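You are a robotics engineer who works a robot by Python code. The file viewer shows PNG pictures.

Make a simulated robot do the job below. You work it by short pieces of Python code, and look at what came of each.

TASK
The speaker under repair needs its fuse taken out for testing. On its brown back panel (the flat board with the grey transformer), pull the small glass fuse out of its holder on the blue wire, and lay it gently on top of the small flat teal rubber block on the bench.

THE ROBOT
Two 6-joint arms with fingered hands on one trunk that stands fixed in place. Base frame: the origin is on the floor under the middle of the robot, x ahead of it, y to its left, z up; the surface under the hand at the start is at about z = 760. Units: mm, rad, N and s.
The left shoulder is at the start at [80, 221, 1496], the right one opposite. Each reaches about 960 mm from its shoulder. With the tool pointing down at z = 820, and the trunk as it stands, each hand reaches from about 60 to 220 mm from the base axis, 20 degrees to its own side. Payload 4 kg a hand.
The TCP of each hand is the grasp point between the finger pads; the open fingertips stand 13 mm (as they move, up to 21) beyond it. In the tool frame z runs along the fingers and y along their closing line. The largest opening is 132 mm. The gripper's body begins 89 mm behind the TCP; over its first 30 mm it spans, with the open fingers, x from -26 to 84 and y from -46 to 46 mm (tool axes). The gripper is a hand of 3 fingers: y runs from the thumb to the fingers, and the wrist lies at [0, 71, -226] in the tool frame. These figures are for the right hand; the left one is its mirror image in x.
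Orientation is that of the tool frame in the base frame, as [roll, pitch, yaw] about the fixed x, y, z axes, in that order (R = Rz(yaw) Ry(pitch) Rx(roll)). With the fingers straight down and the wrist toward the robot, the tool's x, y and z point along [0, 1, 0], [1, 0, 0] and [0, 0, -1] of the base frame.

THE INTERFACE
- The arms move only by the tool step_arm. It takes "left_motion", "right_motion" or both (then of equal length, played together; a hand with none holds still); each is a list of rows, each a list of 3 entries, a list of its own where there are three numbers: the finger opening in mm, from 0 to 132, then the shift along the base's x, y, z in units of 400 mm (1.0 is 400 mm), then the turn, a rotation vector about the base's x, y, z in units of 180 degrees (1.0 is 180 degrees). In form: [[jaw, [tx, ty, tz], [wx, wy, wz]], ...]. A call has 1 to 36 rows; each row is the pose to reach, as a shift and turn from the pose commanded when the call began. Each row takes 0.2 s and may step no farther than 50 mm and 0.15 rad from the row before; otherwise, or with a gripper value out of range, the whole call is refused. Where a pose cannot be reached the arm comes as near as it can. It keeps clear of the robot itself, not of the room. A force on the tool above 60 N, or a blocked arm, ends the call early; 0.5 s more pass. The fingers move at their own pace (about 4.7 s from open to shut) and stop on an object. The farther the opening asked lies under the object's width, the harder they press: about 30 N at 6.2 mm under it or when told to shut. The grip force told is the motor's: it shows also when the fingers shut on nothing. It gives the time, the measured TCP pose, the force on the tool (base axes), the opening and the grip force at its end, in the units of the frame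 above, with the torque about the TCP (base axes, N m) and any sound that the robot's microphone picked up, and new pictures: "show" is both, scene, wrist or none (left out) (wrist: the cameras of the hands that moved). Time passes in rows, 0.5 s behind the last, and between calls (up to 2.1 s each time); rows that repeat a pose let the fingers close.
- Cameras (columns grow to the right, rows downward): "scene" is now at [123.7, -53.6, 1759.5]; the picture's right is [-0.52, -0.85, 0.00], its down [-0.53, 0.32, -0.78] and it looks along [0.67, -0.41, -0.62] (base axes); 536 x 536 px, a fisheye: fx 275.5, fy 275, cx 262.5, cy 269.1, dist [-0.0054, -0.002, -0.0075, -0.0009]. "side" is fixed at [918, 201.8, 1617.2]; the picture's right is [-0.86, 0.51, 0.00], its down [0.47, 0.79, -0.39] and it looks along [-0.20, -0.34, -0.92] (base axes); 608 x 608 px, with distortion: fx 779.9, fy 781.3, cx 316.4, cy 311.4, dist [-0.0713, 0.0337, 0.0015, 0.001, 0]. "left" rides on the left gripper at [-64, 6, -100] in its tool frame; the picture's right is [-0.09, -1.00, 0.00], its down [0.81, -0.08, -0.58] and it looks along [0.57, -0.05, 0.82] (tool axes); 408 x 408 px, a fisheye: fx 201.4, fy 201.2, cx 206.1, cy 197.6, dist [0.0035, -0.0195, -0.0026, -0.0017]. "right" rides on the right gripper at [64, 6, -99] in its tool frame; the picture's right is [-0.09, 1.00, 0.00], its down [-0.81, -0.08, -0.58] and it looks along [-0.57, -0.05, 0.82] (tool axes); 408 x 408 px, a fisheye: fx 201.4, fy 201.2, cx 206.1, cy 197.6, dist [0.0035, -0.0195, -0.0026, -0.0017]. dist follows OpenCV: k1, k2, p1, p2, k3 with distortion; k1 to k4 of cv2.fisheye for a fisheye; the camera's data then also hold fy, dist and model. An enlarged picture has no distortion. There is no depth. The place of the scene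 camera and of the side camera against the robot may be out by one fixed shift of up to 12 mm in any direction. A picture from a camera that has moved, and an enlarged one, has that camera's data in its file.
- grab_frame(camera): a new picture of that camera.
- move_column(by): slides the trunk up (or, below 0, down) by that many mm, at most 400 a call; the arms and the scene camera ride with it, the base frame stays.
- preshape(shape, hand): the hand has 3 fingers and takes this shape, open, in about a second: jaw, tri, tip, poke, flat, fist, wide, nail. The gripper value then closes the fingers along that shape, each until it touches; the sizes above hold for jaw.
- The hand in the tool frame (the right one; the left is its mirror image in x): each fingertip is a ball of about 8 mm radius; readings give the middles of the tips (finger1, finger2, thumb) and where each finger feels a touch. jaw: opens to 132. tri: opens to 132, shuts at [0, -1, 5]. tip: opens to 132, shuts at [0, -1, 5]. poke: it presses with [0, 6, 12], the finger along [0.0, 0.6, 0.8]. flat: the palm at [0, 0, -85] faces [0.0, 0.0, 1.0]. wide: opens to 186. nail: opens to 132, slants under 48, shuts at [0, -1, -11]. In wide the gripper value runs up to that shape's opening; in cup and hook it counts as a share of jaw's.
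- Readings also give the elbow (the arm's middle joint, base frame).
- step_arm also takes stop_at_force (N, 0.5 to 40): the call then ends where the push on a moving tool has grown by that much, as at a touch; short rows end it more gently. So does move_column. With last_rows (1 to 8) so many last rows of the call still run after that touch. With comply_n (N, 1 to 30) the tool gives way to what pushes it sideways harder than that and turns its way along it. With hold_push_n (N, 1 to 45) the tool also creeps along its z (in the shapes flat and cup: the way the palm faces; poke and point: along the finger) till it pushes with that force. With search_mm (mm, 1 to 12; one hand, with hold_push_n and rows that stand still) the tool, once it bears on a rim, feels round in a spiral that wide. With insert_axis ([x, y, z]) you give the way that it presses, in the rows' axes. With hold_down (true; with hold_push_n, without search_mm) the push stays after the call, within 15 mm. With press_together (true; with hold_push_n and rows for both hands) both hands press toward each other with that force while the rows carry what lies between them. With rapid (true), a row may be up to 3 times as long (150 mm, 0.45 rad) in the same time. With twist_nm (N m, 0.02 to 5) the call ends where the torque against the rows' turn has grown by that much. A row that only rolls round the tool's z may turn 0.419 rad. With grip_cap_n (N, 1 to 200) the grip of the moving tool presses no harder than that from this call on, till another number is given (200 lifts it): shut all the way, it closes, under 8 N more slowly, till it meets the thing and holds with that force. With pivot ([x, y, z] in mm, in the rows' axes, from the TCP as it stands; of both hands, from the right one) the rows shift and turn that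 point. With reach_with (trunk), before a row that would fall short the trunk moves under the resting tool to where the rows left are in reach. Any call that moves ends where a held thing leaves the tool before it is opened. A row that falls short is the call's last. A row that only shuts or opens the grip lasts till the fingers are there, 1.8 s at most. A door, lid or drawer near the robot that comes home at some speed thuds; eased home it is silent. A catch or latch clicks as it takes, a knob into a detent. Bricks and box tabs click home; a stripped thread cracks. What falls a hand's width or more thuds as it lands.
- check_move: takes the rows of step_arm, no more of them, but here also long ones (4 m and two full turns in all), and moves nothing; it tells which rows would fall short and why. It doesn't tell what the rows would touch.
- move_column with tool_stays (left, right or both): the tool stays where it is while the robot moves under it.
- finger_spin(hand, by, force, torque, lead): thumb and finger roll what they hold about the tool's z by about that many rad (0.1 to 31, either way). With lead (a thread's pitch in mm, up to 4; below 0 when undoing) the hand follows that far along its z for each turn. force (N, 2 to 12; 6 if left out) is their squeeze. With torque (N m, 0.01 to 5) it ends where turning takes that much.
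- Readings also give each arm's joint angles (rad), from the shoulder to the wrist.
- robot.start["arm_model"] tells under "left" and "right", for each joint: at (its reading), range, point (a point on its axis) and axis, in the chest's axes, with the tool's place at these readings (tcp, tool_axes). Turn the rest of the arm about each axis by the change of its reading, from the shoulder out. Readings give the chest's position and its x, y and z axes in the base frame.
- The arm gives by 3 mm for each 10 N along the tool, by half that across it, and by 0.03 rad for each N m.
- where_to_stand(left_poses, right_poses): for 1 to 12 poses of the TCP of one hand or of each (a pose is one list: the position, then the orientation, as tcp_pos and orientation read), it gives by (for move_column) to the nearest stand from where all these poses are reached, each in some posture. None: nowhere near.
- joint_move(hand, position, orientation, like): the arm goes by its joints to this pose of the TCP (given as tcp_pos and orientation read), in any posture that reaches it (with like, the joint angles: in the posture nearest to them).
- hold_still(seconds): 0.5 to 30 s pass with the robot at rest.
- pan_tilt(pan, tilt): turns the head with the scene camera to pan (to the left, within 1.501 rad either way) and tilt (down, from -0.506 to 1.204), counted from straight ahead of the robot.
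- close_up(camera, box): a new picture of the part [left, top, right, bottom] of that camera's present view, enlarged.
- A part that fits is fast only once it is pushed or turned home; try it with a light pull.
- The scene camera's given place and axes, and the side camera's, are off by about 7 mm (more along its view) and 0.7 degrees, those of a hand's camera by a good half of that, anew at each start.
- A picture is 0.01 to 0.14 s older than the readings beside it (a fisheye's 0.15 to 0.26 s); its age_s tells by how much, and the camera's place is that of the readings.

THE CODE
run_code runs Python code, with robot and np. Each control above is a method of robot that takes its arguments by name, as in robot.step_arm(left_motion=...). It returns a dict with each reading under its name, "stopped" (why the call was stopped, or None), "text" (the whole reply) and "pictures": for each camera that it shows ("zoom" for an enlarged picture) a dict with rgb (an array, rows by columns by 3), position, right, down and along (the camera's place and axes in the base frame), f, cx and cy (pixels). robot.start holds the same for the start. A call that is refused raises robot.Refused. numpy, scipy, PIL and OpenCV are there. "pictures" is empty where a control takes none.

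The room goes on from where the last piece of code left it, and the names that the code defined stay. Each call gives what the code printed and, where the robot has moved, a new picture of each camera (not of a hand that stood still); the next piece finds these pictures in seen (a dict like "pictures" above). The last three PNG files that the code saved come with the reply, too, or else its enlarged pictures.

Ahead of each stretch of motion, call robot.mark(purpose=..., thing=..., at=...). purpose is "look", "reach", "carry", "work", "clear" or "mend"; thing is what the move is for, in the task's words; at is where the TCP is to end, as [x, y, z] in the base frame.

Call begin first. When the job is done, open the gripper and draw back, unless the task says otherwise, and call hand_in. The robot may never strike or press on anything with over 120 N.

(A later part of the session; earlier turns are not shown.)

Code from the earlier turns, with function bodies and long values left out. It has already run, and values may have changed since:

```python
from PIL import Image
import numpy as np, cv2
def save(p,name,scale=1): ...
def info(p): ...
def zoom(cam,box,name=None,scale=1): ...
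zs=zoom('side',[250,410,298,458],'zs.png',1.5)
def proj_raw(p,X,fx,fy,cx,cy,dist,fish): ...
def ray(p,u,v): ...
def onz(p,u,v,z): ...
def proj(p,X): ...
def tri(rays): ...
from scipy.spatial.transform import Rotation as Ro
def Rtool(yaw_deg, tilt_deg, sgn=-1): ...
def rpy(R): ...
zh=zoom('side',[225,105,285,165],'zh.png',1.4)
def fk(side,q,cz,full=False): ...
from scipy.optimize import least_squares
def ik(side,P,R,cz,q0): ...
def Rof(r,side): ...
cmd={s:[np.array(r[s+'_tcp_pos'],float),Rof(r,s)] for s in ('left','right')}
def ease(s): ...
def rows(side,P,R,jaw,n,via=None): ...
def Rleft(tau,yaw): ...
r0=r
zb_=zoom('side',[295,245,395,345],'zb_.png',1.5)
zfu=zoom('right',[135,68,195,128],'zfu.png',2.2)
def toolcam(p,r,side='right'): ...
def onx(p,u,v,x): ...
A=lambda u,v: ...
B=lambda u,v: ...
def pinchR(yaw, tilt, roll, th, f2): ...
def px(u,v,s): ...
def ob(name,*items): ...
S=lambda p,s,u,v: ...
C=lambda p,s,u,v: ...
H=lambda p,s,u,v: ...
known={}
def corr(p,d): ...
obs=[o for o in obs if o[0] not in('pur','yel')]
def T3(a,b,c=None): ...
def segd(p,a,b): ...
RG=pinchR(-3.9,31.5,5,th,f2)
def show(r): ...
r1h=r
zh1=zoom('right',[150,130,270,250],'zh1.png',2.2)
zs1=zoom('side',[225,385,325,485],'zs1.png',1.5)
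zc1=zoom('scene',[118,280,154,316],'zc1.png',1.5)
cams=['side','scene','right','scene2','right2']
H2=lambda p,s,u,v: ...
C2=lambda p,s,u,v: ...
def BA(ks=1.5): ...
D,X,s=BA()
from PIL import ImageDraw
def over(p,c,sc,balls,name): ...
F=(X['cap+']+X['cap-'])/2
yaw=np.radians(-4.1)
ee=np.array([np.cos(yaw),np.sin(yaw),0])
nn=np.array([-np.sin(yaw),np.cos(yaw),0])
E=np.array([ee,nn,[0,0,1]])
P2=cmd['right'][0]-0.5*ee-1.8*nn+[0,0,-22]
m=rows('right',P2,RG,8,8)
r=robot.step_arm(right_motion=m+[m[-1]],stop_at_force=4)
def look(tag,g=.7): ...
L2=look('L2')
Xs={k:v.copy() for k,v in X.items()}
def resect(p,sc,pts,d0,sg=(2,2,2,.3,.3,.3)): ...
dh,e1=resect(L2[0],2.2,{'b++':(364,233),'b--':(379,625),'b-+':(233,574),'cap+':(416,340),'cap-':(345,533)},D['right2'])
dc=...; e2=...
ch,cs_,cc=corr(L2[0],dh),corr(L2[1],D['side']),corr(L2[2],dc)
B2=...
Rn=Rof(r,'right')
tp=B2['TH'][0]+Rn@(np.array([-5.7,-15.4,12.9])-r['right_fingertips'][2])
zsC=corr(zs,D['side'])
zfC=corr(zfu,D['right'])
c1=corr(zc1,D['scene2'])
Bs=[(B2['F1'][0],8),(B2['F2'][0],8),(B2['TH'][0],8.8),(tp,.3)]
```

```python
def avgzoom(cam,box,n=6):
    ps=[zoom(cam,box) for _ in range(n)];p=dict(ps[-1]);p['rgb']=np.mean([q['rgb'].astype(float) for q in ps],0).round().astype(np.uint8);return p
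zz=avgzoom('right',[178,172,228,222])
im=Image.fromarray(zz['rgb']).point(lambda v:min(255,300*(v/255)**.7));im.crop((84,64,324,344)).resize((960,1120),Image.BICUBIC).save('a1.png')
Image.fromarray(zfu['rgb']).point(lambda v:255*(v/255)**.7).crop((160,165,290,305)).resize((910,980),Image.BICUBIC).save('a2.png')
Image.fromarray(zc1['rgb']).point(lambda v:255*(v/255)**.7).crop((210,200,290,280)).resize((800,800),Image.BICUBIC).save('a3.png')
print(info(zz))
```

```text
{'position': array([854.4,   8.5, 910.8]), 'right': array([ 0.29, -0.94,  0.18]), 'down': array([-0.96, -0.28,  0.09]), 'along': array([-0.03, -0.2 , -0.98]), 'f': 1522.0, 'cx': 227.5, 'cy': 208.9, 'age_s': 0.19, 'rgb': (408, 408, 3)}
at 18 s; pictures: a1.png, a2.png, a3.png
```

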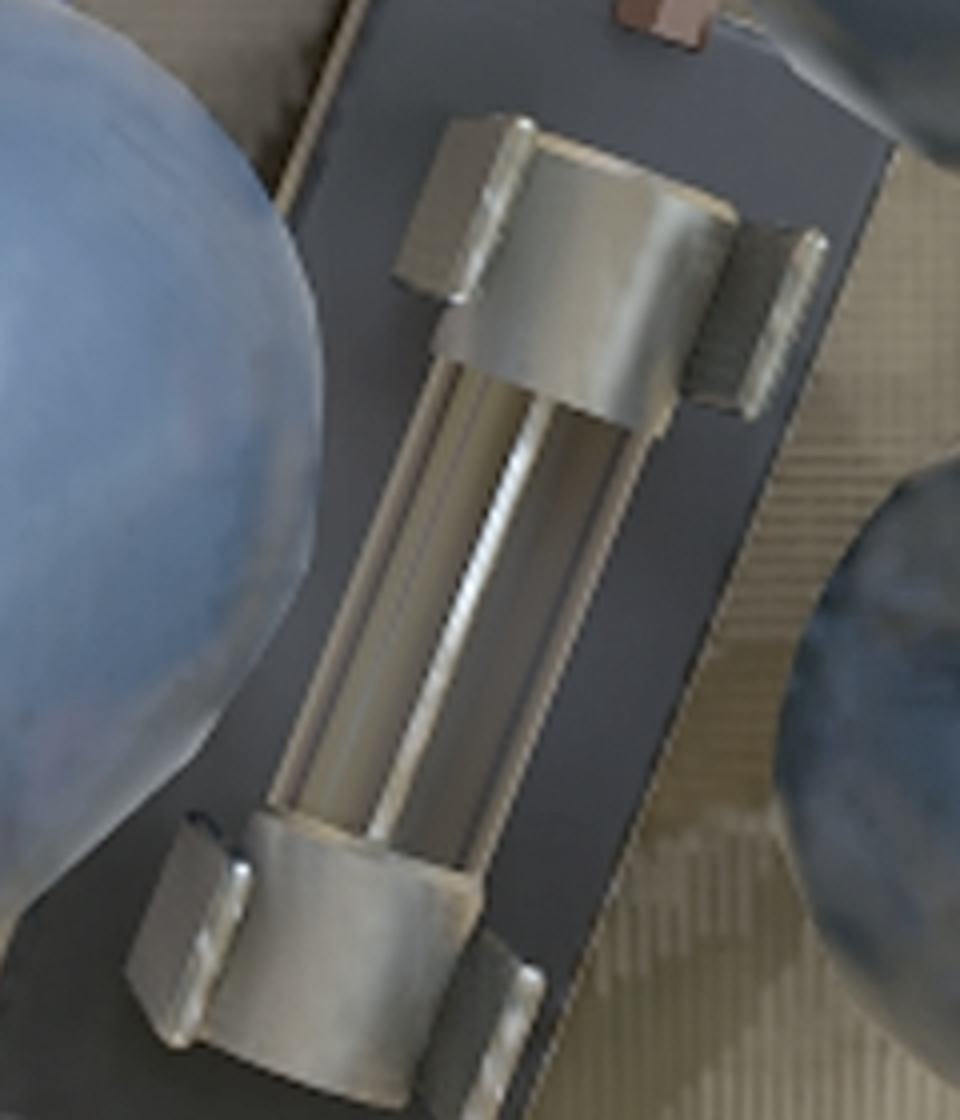

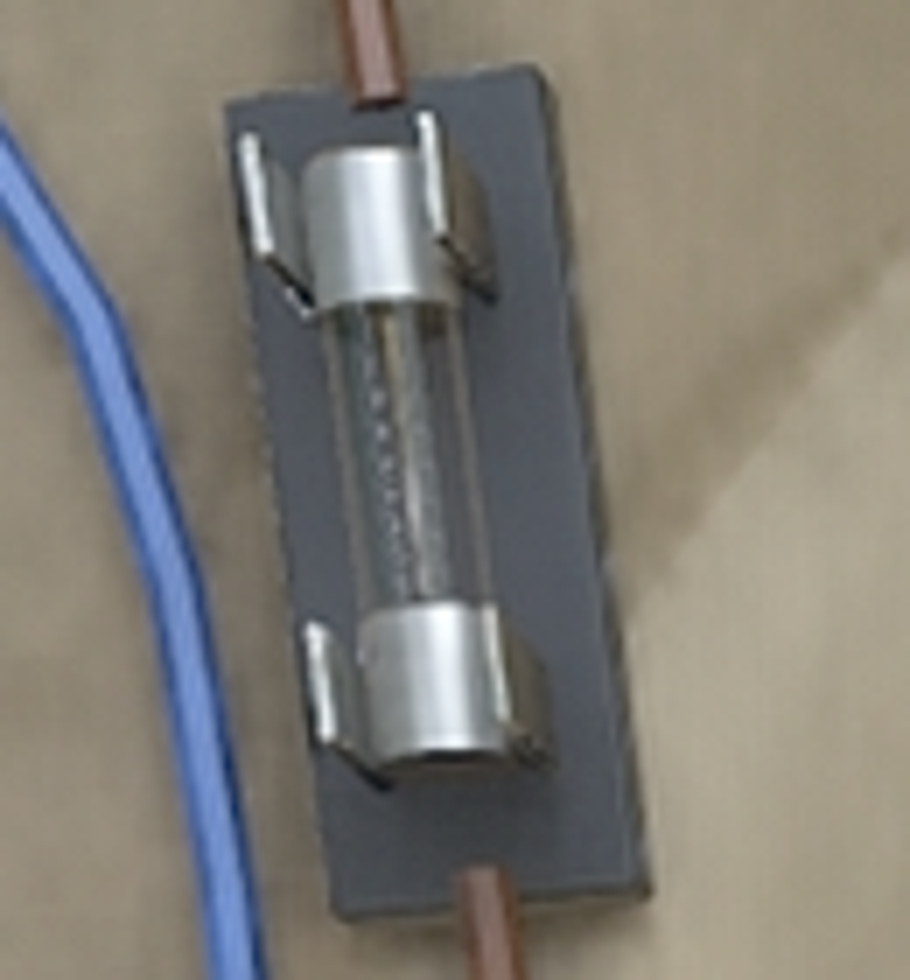

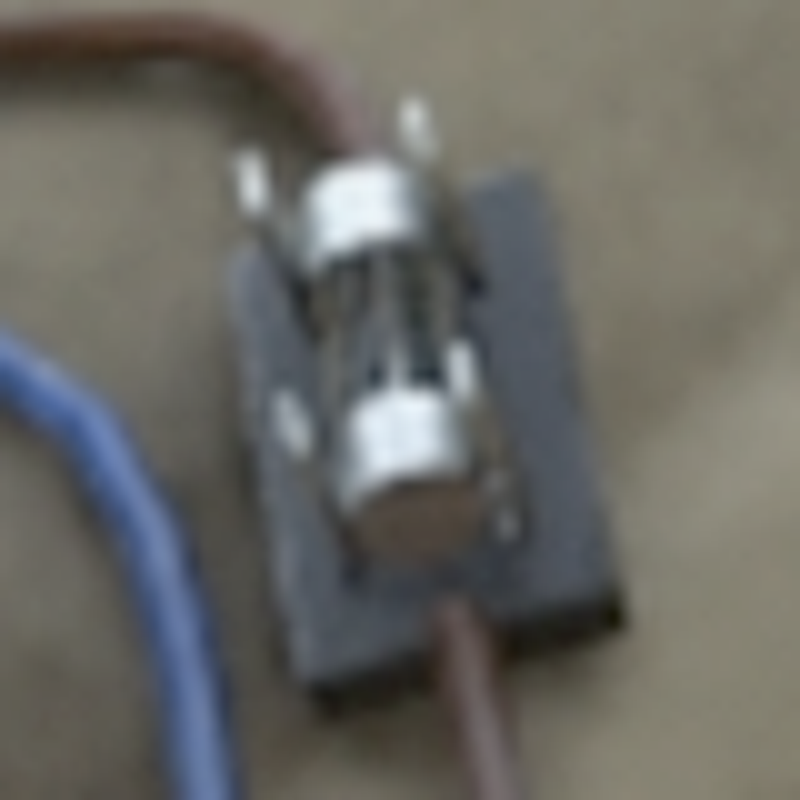

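```python
cz_=corr(zz,dh)
def A1(u,v): a,b=px(u,v,4);return ray(cz_,a+84,b+64)
def A2(u,v): a,b=px(u,v,7);return ray(zfC,a+160,b+165)
def A3(u,v): a,b=px(u,v,10);return ray(c1,a+210,b+200)
def A0(u,v): return ray(zsC,*px(u,v,1.5))
for n,rs in {'+L out':[A1(525,123),A2(248,135),A0(307,544)],'+L in':[A1(457,298),A2(264,252),A0(365,514)],'+R out':[A1(818,236),A2(427,116),A0(256,446)],'+R in':[A1(750,412),A2(440,233),A0(317,416)],
 '-L in':[A1(241,868),A2(316,624),A0(557,418)],'-L out':[A1(177,1043),A2(329,740),A0(619,388)],'-R in':[A1(534,972),A2(490,609),A0(508,320)],
 '+L mid':[A1(491,210),A3(253,184),A0(336,529)],'+R mid':[A1(784,324),A3(416,128),A0(287,431)],'-L mid':[A1(209,955),A3(293,425),A0(588,403)]}.items():
    p,e=tri(rs);print(n,E@(p-F),e)
for h in (2,3,4): print(h,(proj(c1,Xs['b--']-[0,0,h])-[210,200]+.5)*10,(proj(c1,Xs['b--'])-[210,200]+.5)*10)
def nailpts(kind,sl,a0=-4,a1=6.3,d0=None,d1=None,w=None):
    sg=1 if kind=='th' else -1;rr=8.8 if kind=='th' else 8
    d0=d0 or rr-.7;d1=d1 or rr+.8;w=w or .62*rr
    ax=np.array([0,sg*np.sin(sl),np.cos(sl)]);do=np.array([0,-sg*np.cos(sl),np.sin(sl)])
    return [np.array([x,0,0])+a*ax+d*do for x in(-w,w) for a in(a0,a1) for d in(d0,d1)]
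def drawnail(p,c,P,R,kind,sl,sc,half=70):
    q=corr(p,c);u=proj(q,P);b=[int(u[0]-half),int(u[1]-half),int(u[0]+half),int(u[1]+half)];b[2]=b[0]+2*half;b[3]=b[1]+2*half
    im=Image.fromarray(p['rgb']).point(lambda v:255*(v/255)**.6).crop(b).resize((480,480),Image.BICUBIC);s=480/(2*half);d=ImageDraw.Draw(im)
    N=[tuple((proj(q,P+R@n)-b[:2]+.5)*s-.5) for n in nailpts(kind,np.radians(sl))]
    for i in range(8):
        for j in (1,2,4):
            if i&j==0: d.line([N[i],N[i+j]],fill=(255,0,0))
    return im
R1=Rof(r1h,'right');R0=Rof(r0,'right');Rs=Rof(robot.start,'right')
ims=[drawnail(L2[1],D['side'],B2['TH'][0],Rn,'th',38,1,90),drawnail(zs1,D['side'],Xs['F1'],R1,'f',38,1),drawnail(zb_,D['side'],Xs['th'],R0,'th',36,1,90),drawnail(zh1,D['right2'],Xs['TH'],R1,'th',36,1),drawnail(zh1,D['right2'],Xs['F2'],R1,'f',38,1),drawnail(zh,D['side'],Rs@np.array([11.8,73.9,4.6])+robot.start['right_tcp_pos'],Rs,'f',4,1,130)]
W_=Image.new('RGB',(1440,960))
for i,im in enumerate(ims): W_.paste(im,(i%3*480,i//3*480))
W_.save('n.png')
```

```text
+L out [9.93 3.19 4.4 ] [0.03, 0.03, 0.03]
+L in [6.17 3.18 4.33] [0.03, 0.06, 0.09]
+R out [10.   -3.33  4.24] [0.04, 0.07, 0.06]
+R in [ 6.14 -3.28  4.38] [0.04, 0.05, 0.05]
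-L in [-6.14  3.13  4.19] [0.08, 0.05, 0.12]
-L out [-10.02   3.17   4.25] [0.07, 0.1, 0.05]
-R in [-6.17 -3.34  4.09] [0.01, 0.11, 0.12]
+L mid [8.05 3.21 4.18] [0.07, 0.17, 0.1]
+R mid [ 8.06 -3.18  4.59] [0.1, 0.15, 0.07]
-L mid [-8.06  3.22  4.28] [0.09, 0.17, 0.11]
2 [631.26 619.61] [616.68 584.81]
3 [638.54 636.97] [616.68 584.81]
4 [645.8  654.31] [616.68 584.81]
at 18 s; pictures: n.png
```

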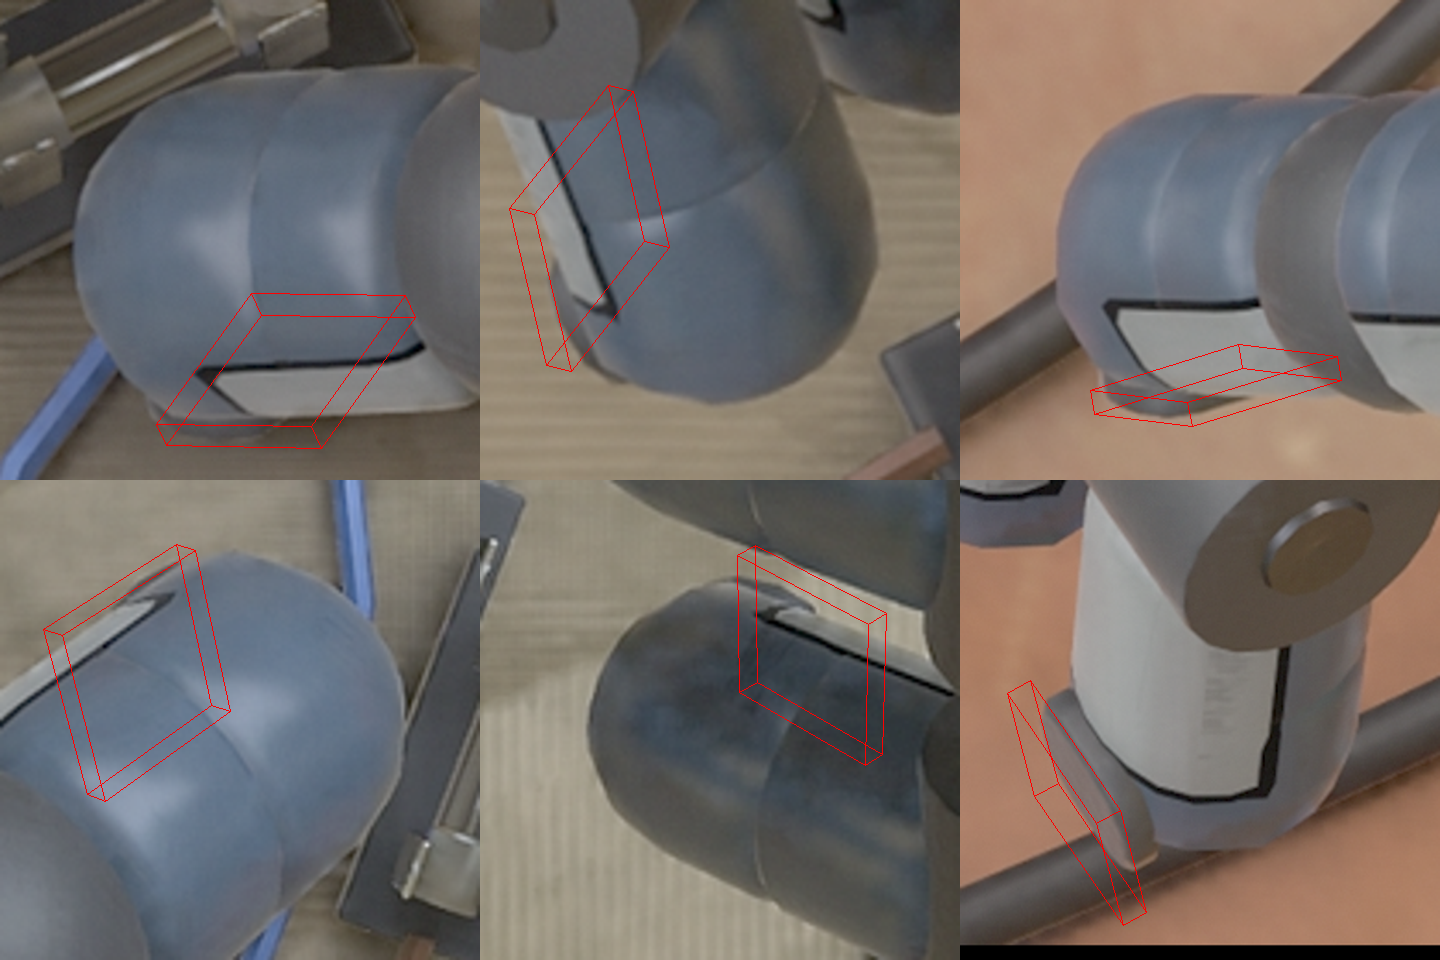

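```python
def nudge(d,rot=(0,0,0),piv=(-6,-0.5,4)):
    P0,R0_=cmd['right'];c=P0+R0_@np.array(piv)
    R=Ro.from_rotvec(E.T@np.radians(rot)).as_matrix()@R0_
    return c+E.T@np.array(d,float)-R@np.array(piv),R
P3,R3=nudge([-0.55,0.2,-1.5],[0,0,3.5])
m=rows('right',P3,R3,3.5,4)
r=robot.step_arm(right_motion=m+[m[-1]]*2,stop_at_force=8,grip_cap_n=12);cmd['right']=[P3,R3];show(r);r3h=r
L3=look('L3')
```

```text
time: 19.2
right_tcp_pos: [852.3, -12.2, 792.6]
right_orientation: [2.887, -0.492, 0.574]
right_contact_force: [0.1, 0.2, 2.2]
right_mean force: [0.11, 0.09, 1.44]
right_ft_torque: [-0.06, 0.02, -0.02]
right_opening: 4.6
right_grasp_force: 0.0
right_shape: tip
right_fingertips: [[11.5, 9.6, 5.5], [-12.1, 9.5, 5.4], [0.0, -9.6, 4.1]]
right_touch: [-, [-15.3, 8.5, 14.6], [-5.1, -15.3, 10.9]]
right_joint angles: [-0.199, 1.117, 0.0, 0.67, 0.588, -1.504, 1.129]
right_elbow: [426.9, -150.1, 968.7]
right joints allow a turn about the tool's z of: [1.571, -0.349]
chest position: [3.8, 0.1, 1097.4]
chest axes: [[1.0, 0.0, -0.0035], [0.0, 1.0, -0.0007], [0.0035, 0.0007, 1.0]]
at 19 s; pictures: scene, right, side, L3h.png, L3s.png, L3c.png
```

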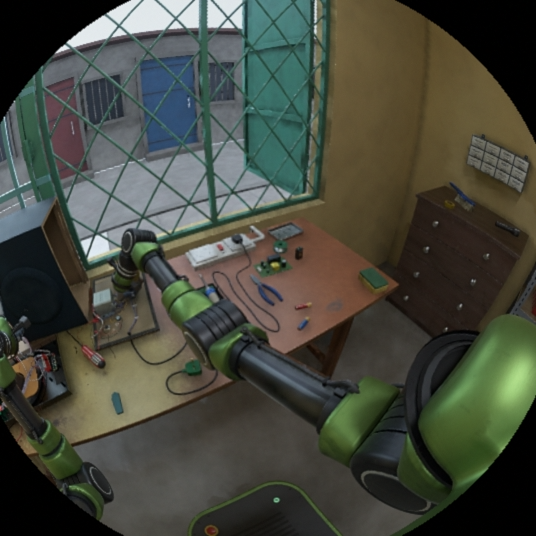

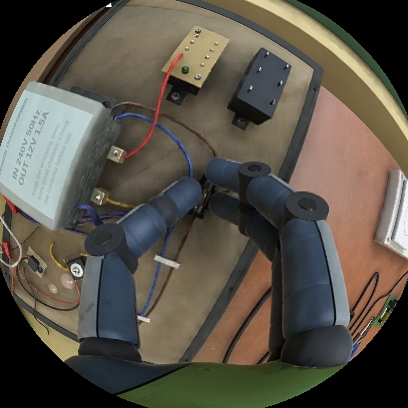

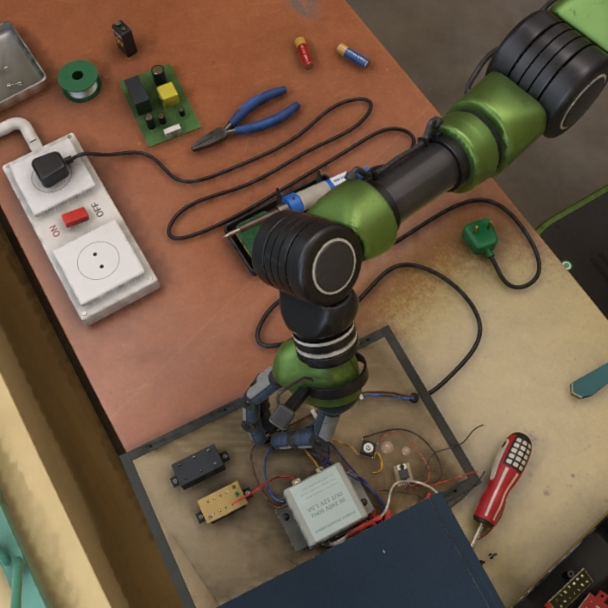

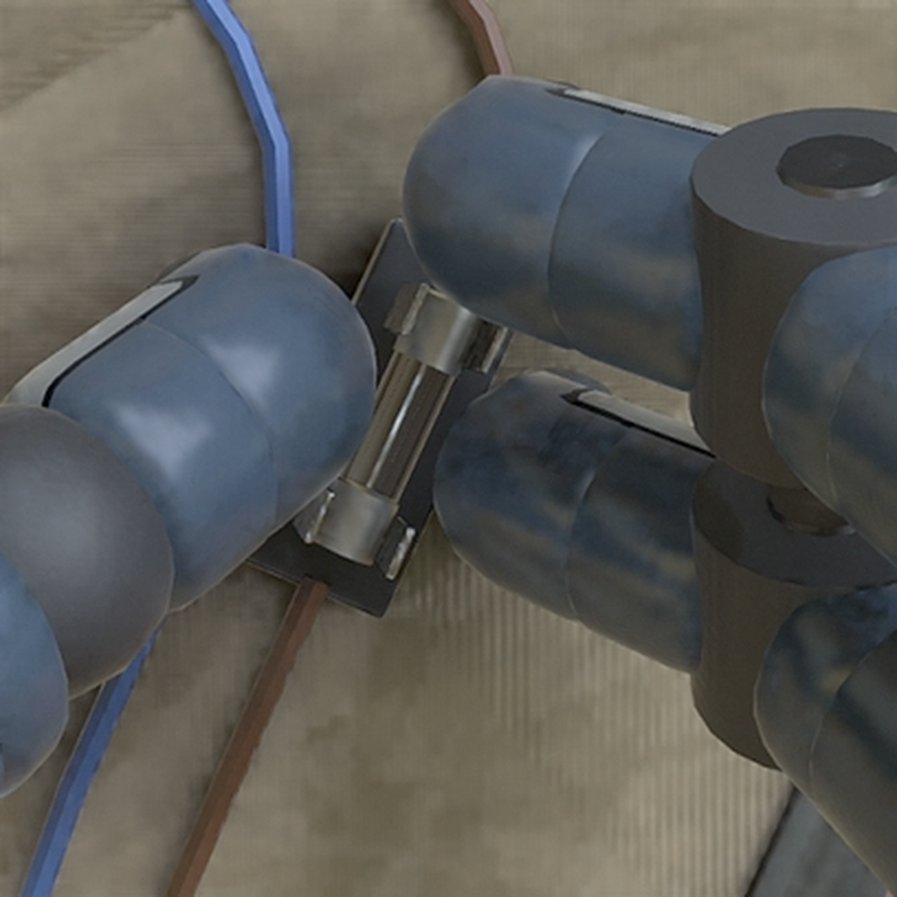

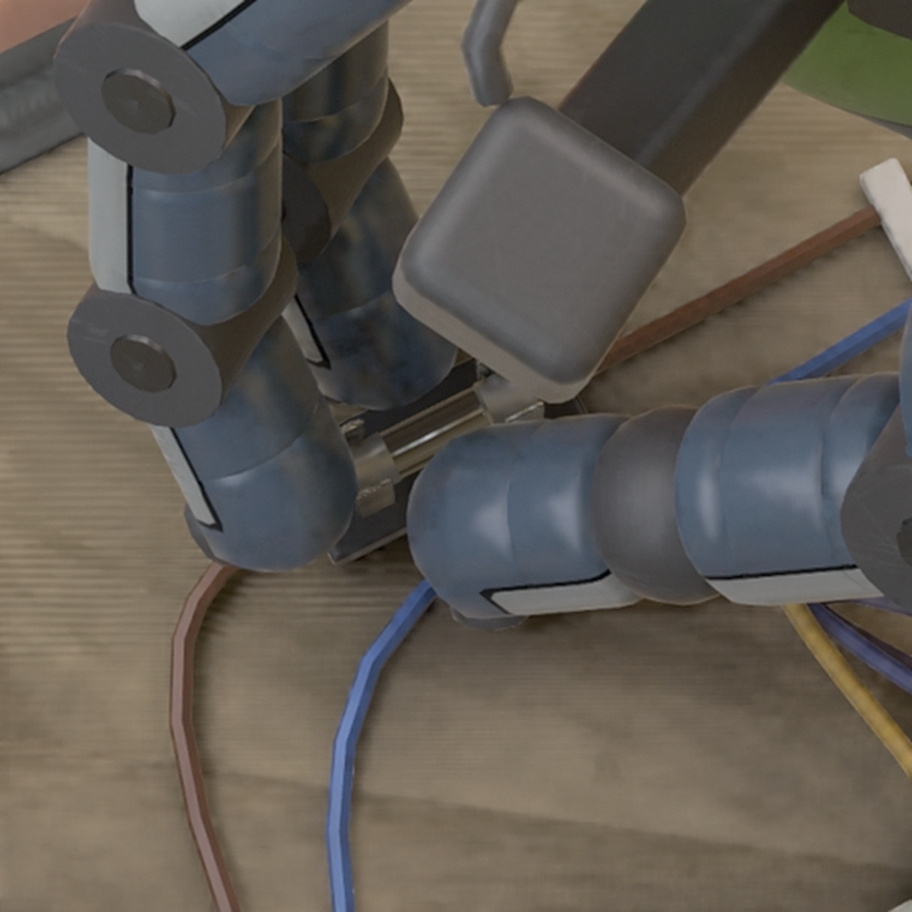

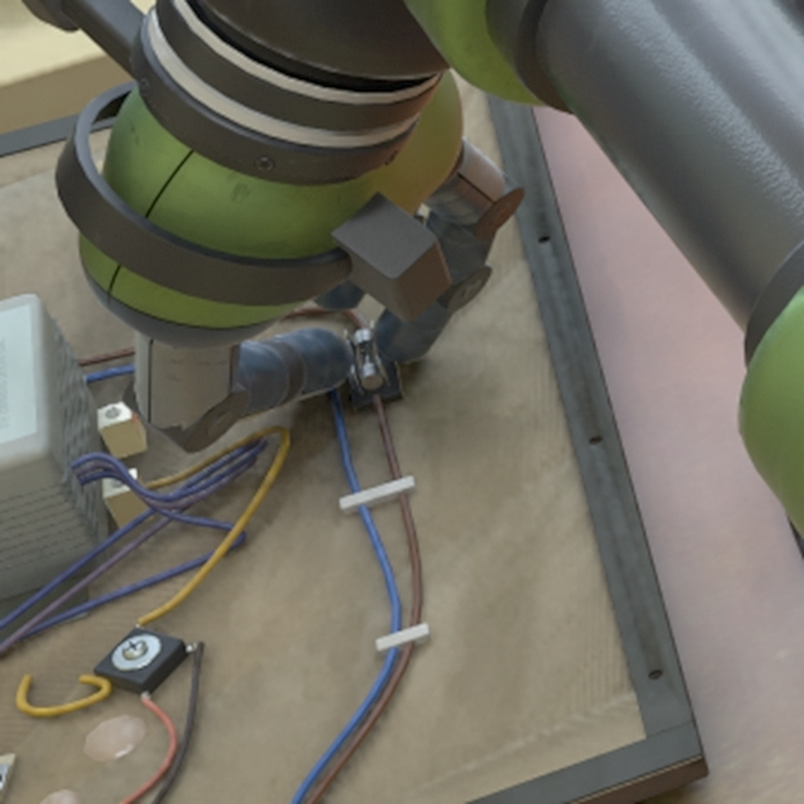

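```python
dh3,e1=resect(L3[0],2.2,{'b++':(392,218),'b--':(381,617),'cap+':(437,330),'cap-':(353,520)},dh)
dc3,e2=resect(L3[2],1.5,{'h1':(545,238),'h2':(595,439),'h3':(655,674),'tie':(377,491),'t1':(113,410),'b--':(402,390),'cap-':(370,375)},dc)
print(dh3,e1)
ch,cs_,cc=corr(L3[0],dh3),corr(L3[1],D['side']),corr(L3[2],dc3)
B3={'F1':tri([ray(ch,*px(530,204,2.2)),ray(cs_,*px(273,486,1.5))]),
'F2':tri([ray(ch,*px(548,485,2.2)),ray(cs_,*px(376,327,1.5)),ray(cc,*px(403,335,1.5))]),
'TH':tri([ray(ch,*px(243,378,2.2)),ray(cs_,*px(502,516,1.5)),ray(cc,*px(319,358,1.5))])}
for k in B3: print(k,E@(B3[k][0]-F),B3[k][1],'moved',E@(B3[k][0]-B2[k][0]))
print(E@Rof(r,'right'))
Bs=[(B3['F1'][0],8),(B3['F2'][0],8),(B3['TH'][0],8.8),(B3['F2'][0],.2),(B3['TH'][0],.2),(F,.2)]
over(L3[0],dh3,2.2,Bs,'o1.png');over(L3[1],'side',1.5,Bs,'o2.png');over(L3[2],dc3,4,Bs,'o3.png');Image.open('o3.png').crop((600,650,1300,1250)).save('o3.png')
```

```text
[-0.24 -2.31  8.11  0.04  0.38  0.3 ] [-0.02  0.41  0.03 -0.1   1.01  0.18 -1.06 -0.55]
F1 [16.96  0.58 12.61] [0.21, 0.21] moved [-2.61  4.27 -0.9 ]
F2 [  0.65 -10.87   3.53] [0.56, 0.36, 0.81] moved [-1.78  2.76 -2.48]
TH [-1.4  11.5   5.17] [0.58, 0.18, 0.6] moved [-1.17 -1.77 -0.88]
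[[ 0.7   0.49  0.52]
 [ 0.53 -0.84  0.07]
 [ 0.47  0.22 -0.85]]
at 19 s; pictures: o1.png, o2.png, o3.png
```

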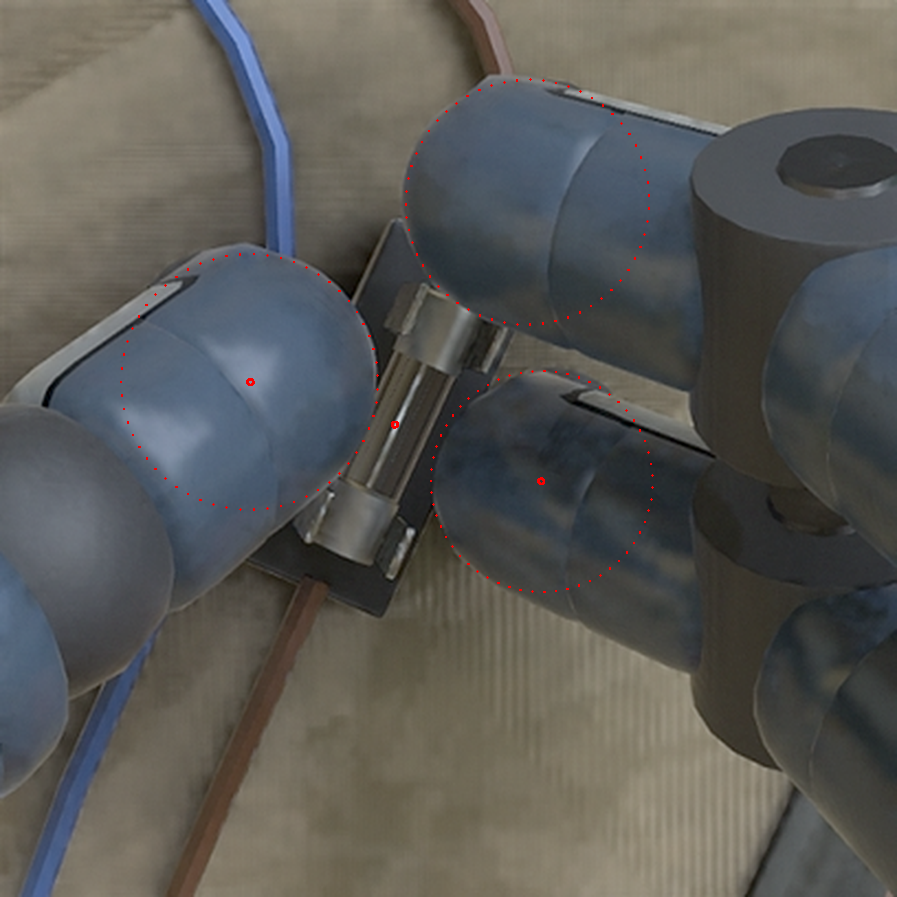

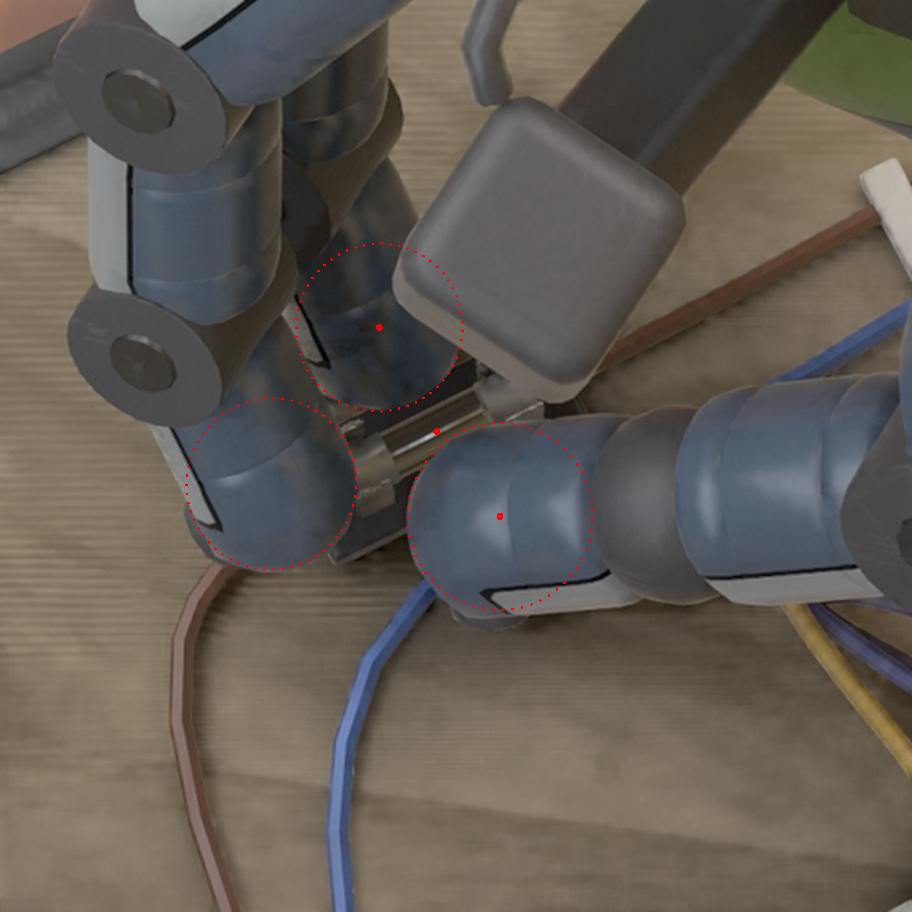

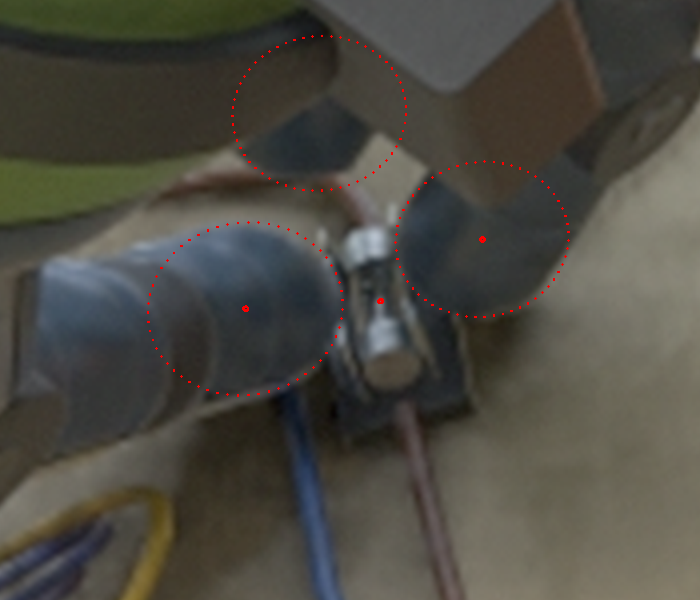

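```python
P4,R4=nudge([0.45,-0.15,-0.3])
m=rows('right',P4,R4,0,2)
r=robot.step_arm(right_motion=m+[m[-1]]*4,grip_cap_n=15);cmd['right']=[P4,R4];show(r);r4h=r
L4=look('L4')
```

```text
time: 20.8
right_tcp_pos: [854.0, -15.6, 793.5]
right_orientation: [2.885, -0.492, 0.573]
right_contact_force: [1.0, -2.7, 4.3]
right_mean force: [1.43, -2.65, 3.72]
right_ft_torque: [-0.11, -0.01, 0.0]
right_opening: 0.0
right_grasp_force: 15.0
right_shape: tip
right_fingertips: [[11.5, 2.8, 3.4], [-11.7, 5.2, 5.0], [-0.1, -0.5, 1.5]]
right_touch: [-, [-9.4, 3.3, 11.4], -]
right_joint angles: [-0.197, 1.119, 0.0, 0.667, 0.586, -1.503, 1.127]
right_elbow: [426.9, -150.1, 968.7]
right joints allow a turn about the tool's z of: [1.571, -0.349]
chest position: [3.7, -0.3, 1097.4]
chest axes: [[1.0, -0.0001, -0.0033], [0.0001, 1.0, -0.0003], [0.0033, 0.0003, 1.0]]
heard: pop
at 21 s; pictures: scene, right, side, L4h.png, L4s.png, L4c.png
```

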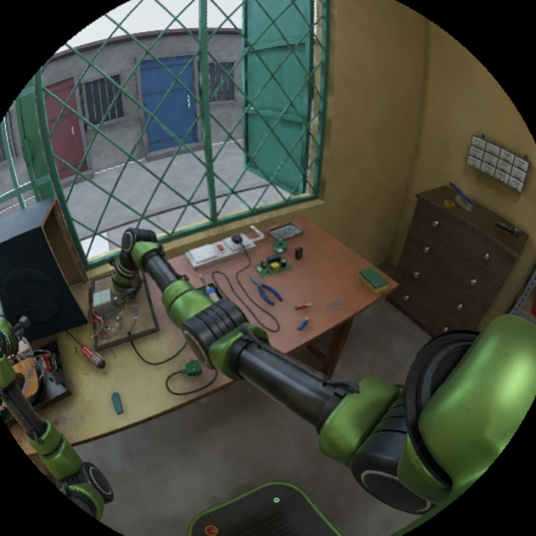

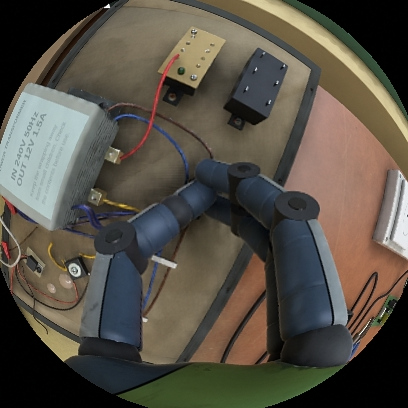

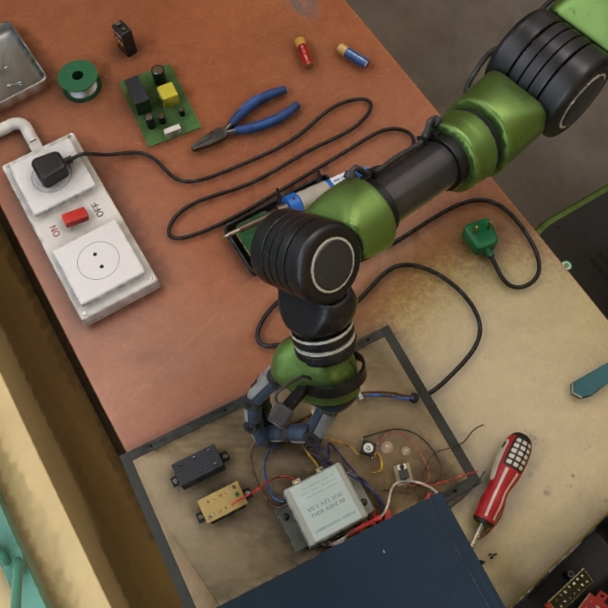

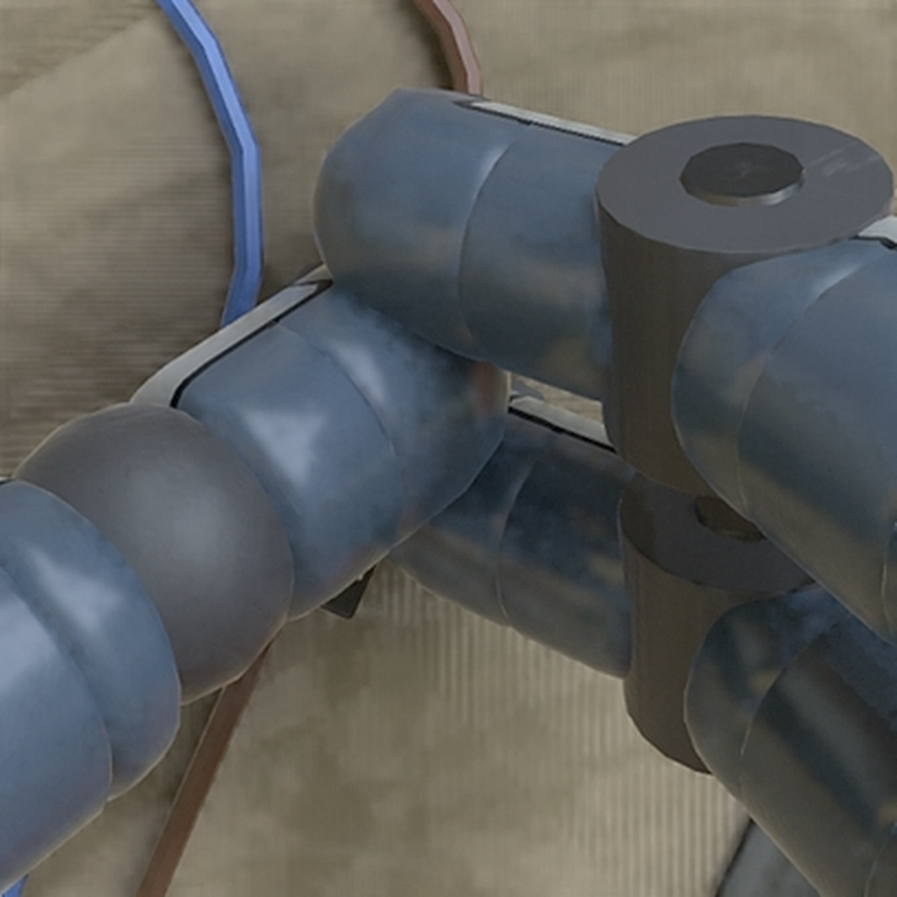

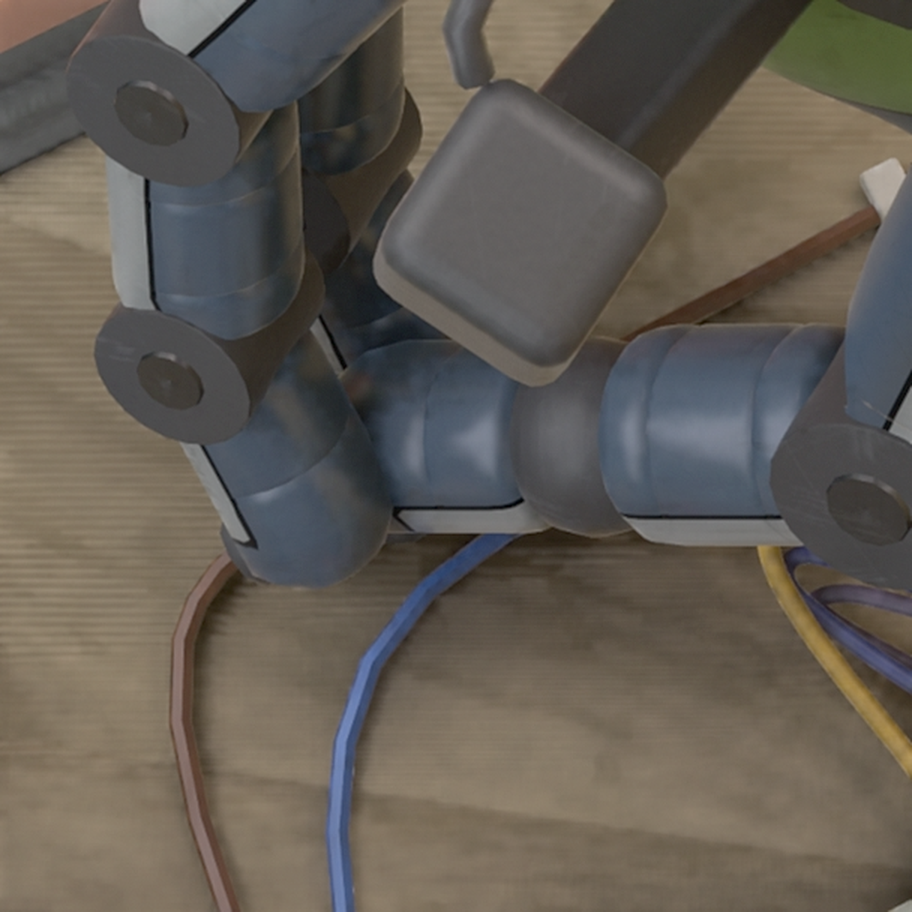

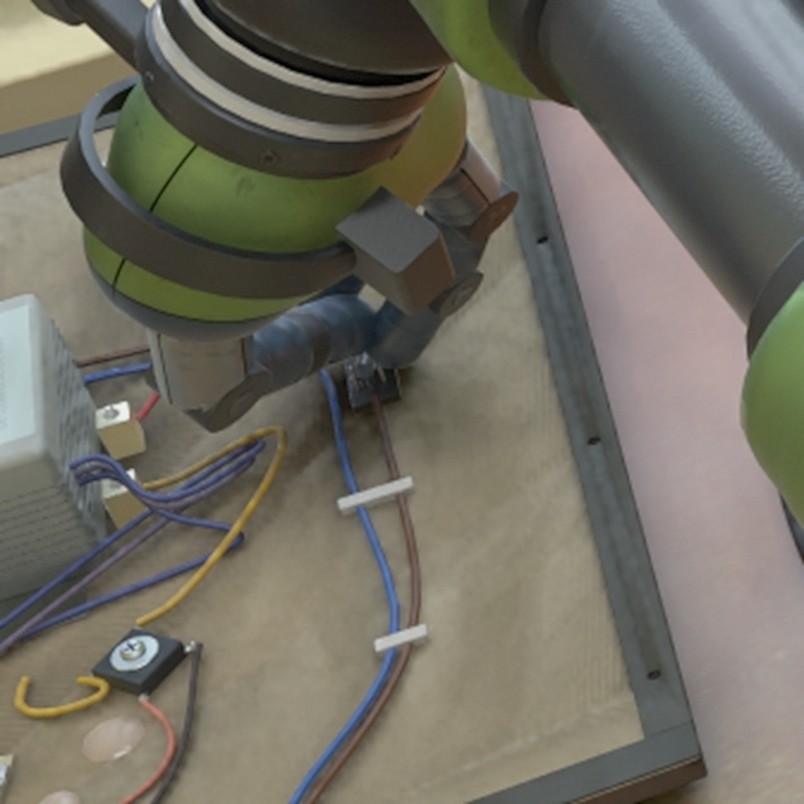

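```python
zS2=zoom('side',[0,0,608,608])
z2b=zoom('side',[200,325,480,605],'z2b.png',1.5)
zc4=avgzoom('scene',[124,286,148,310])
Image.fromarray(zc4['rgb']).point(lambda v:255*(v/255)**.6).crop((180,180,320,320)).resize((980,980),Image.BICUBIC).save('a3.png')
zw4=zoom('right',[60,20,360,380],'zw4.png',2.2)
```

```text
at 21 s; pictures: z2b.png, a3.png, zw4.png
```

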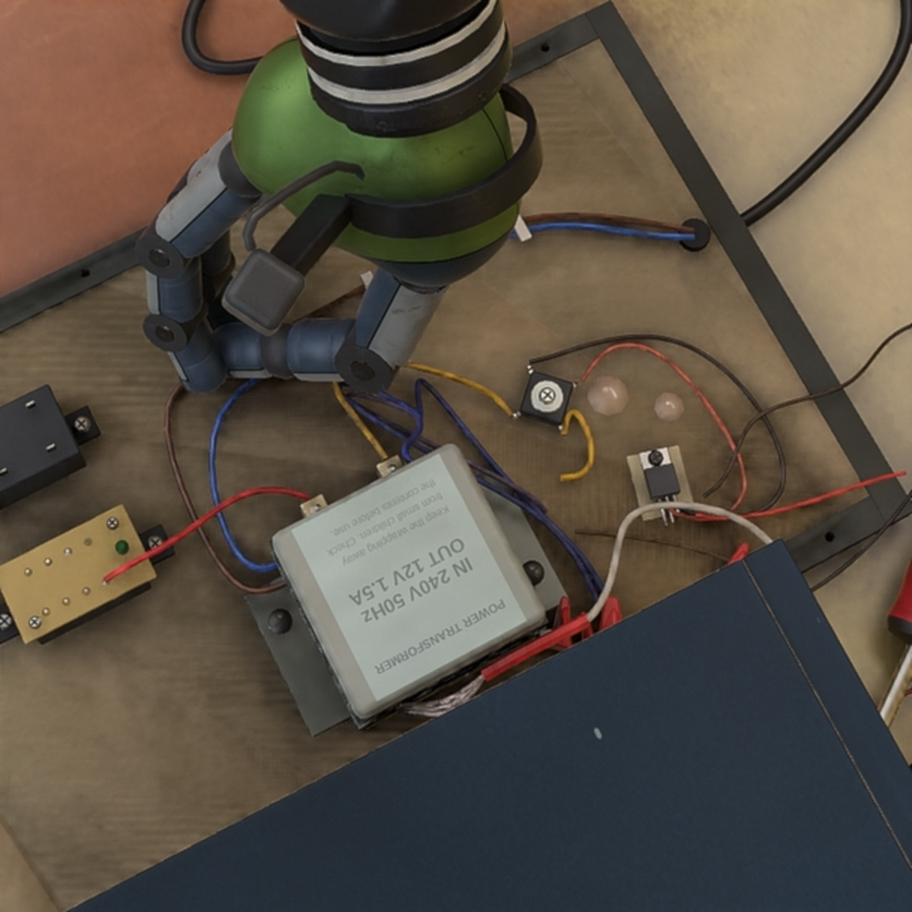

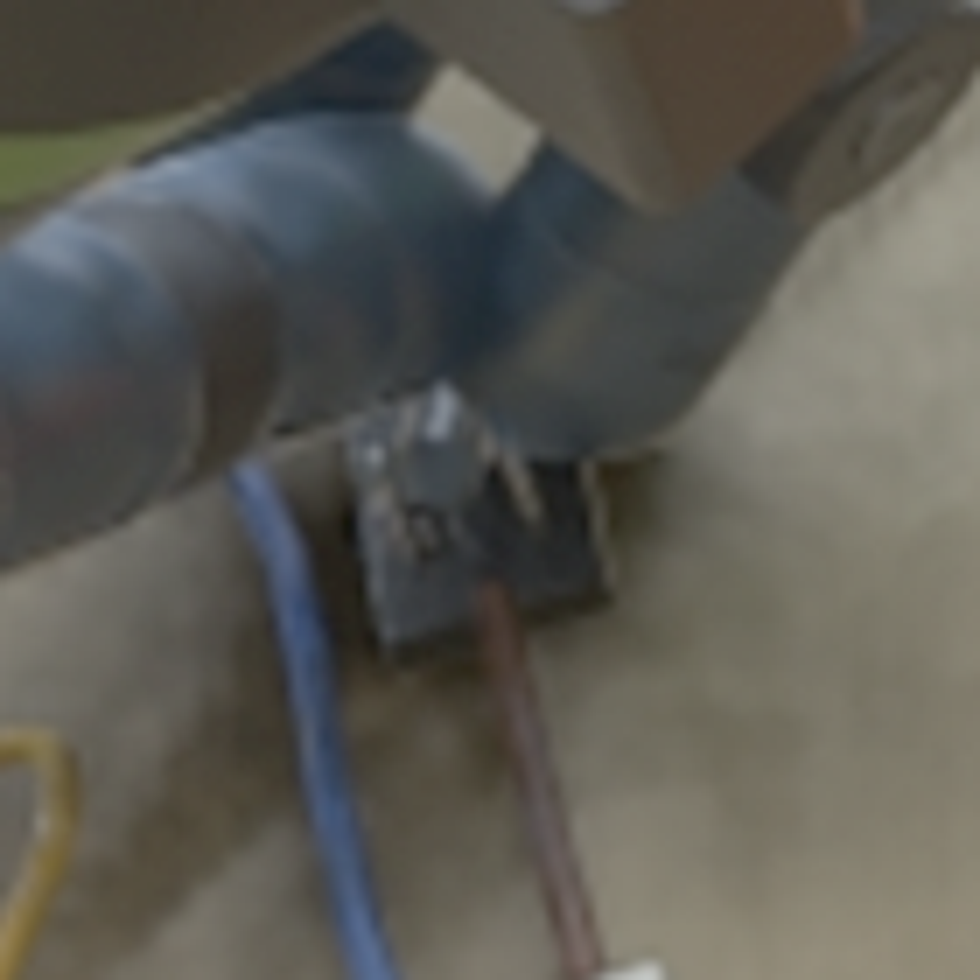

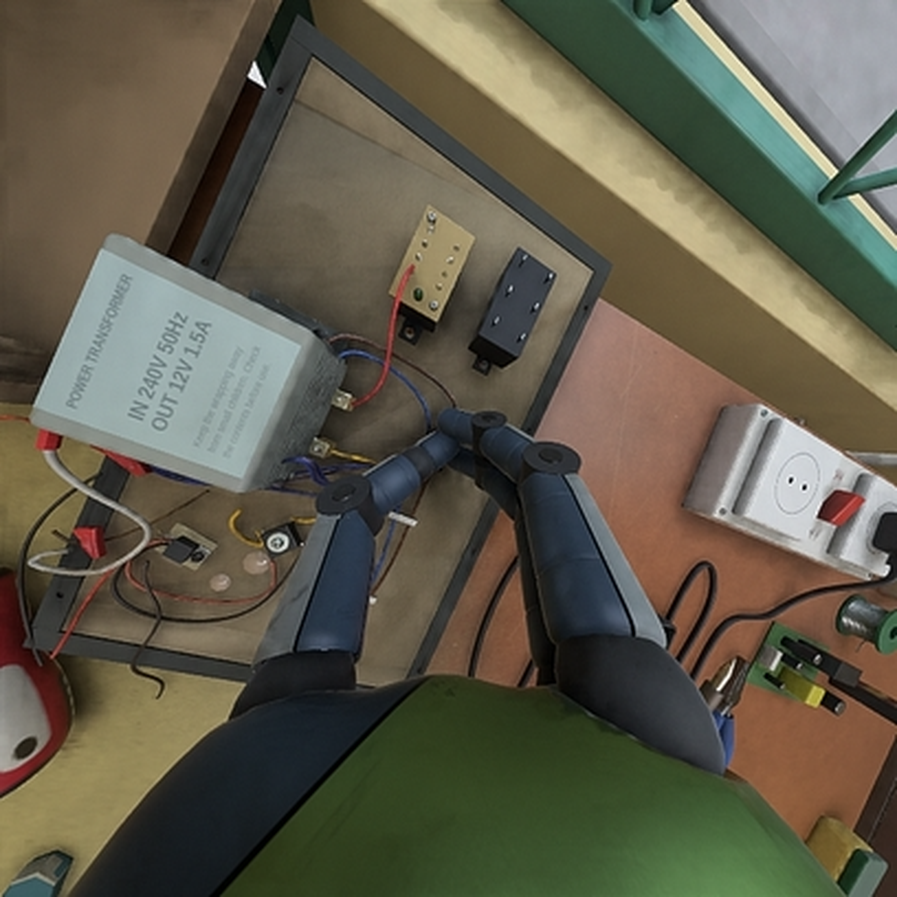

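```python
dc4,e2=resect(L4[2],1.5,{'h1':(543,239),'h2':(593,440),'h3':(654,675),'tie':(375,492),'t1':(111,411)},dc3);print(e2)
Xs['bw']=onz(corr(L3[0],dh3),*px(275,145,2.2),773.3)
dh4,e1=resect(L4[0],2.2,{'b--':(350,619),'bw':(245,152)},dh3,sg=(3,3,1,.1,.1,.1));print(dh4,e1)
ch,cs_,cc=corr(L4[0],dh4),corr(L4[1],D['side']),corr(L4[2],dc4)
B4={'F1':tri([ray(ch,*px(440,213,2.2)),ray(cs_,*px(308,503,1.5))]),
'F2':tri([ray(ch,*px(480,492,2.2)),ray(cc,*px(396,338,1.5))]),
'TH':tri([ray(ch,*px(377,390,2.2)),ray(cs_,*px(418,434,1.5)),ray(cc,*px(346,324,1.5))])}
for k in B4: print(k,E@(B4[k][0]-F),B4[k][1],'moved',E@(B4[k][0]-B3[k][0]))
def holder_lines():
    Ls=[]
    for sa in(-1,1):
        for sl in(-1,1):
            c=[(sa*6.1,sl*3.2,-4),(sa*6.1,sl*3.2,4.3),(sa*10,sl*3.2,4.3),(sa*10,sl*3.2,-4)]
            Ls.append(([F+E.T@np.array(p) for p in c+c[:1]],(0,255,0)))
    Ls.append(([Xs[k] for k in('b++','b+-','b--','b-+','b++')],(0,255,0)))
    return Ls
def fuse_lines(C_,a,col=(255,255,0)):
    a=a/np.linalg.norm(a);u=np.cross(a,[0,0,1.]);u/=np.linalg.norm(u);v=np.cross(a,u)
    return [([C_+a*s+2.6*(u*np.cos(t)+v*np.sin(t)) for t in np.linspace(0,2*np.pi,25)],col) for s in(-10,-5,5,10)]
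def lines(p,c,box,sc,Ls,name,g=.6):
    q=corr(p,c);im=Image.fromarray(p['rgb']).point(lambda v:255*(v/255)**g).crop(box);im=im.resize((int(im.width*sc),int(im.height*sc)),Image.BICUBIC);d=ImageDraw.Draw(im)
    for pts,col in Ls: d.line([tuple((proj(q,P)-box[:2]+.5)*sc-.5) for P in pts],fill=col)
    im.save(name)
lines(zc4,dc4,(210,210,290,290),11,holder_lines()+fuse_lines(F,ee)[:1],'o1.png')
lines(zc4,dc4,(210,210,290,290),11,[],'o2.png')
lines(L3[2],dc3,(210,210,290,290),11,[],'o3.png')
```

```text
[-0.44  0.25  0.26  0.01 -0.24  0.24 -0.05 -1.03  0.42  0.25]
[ 0.3  -3.24  6.71  0.04  0.39  0.29] [ 0.48  0.43 -0.46 -0.44]
F1 [14.88  4.16 14.85] [0.22, 0.22] moved [-2.07  3.58  2.25]
F2 [-0.68 -8.96  4.04] [0.04, 0.04] moved [-1.33  1.91  0.51]
TH [ 2.71  1.94 10.79] [0.34, 0.34, 0.43] moved [ 4.11 -9.56  5.61]
at 21 s; pictures: o1.png, o2.png, o3.png
```

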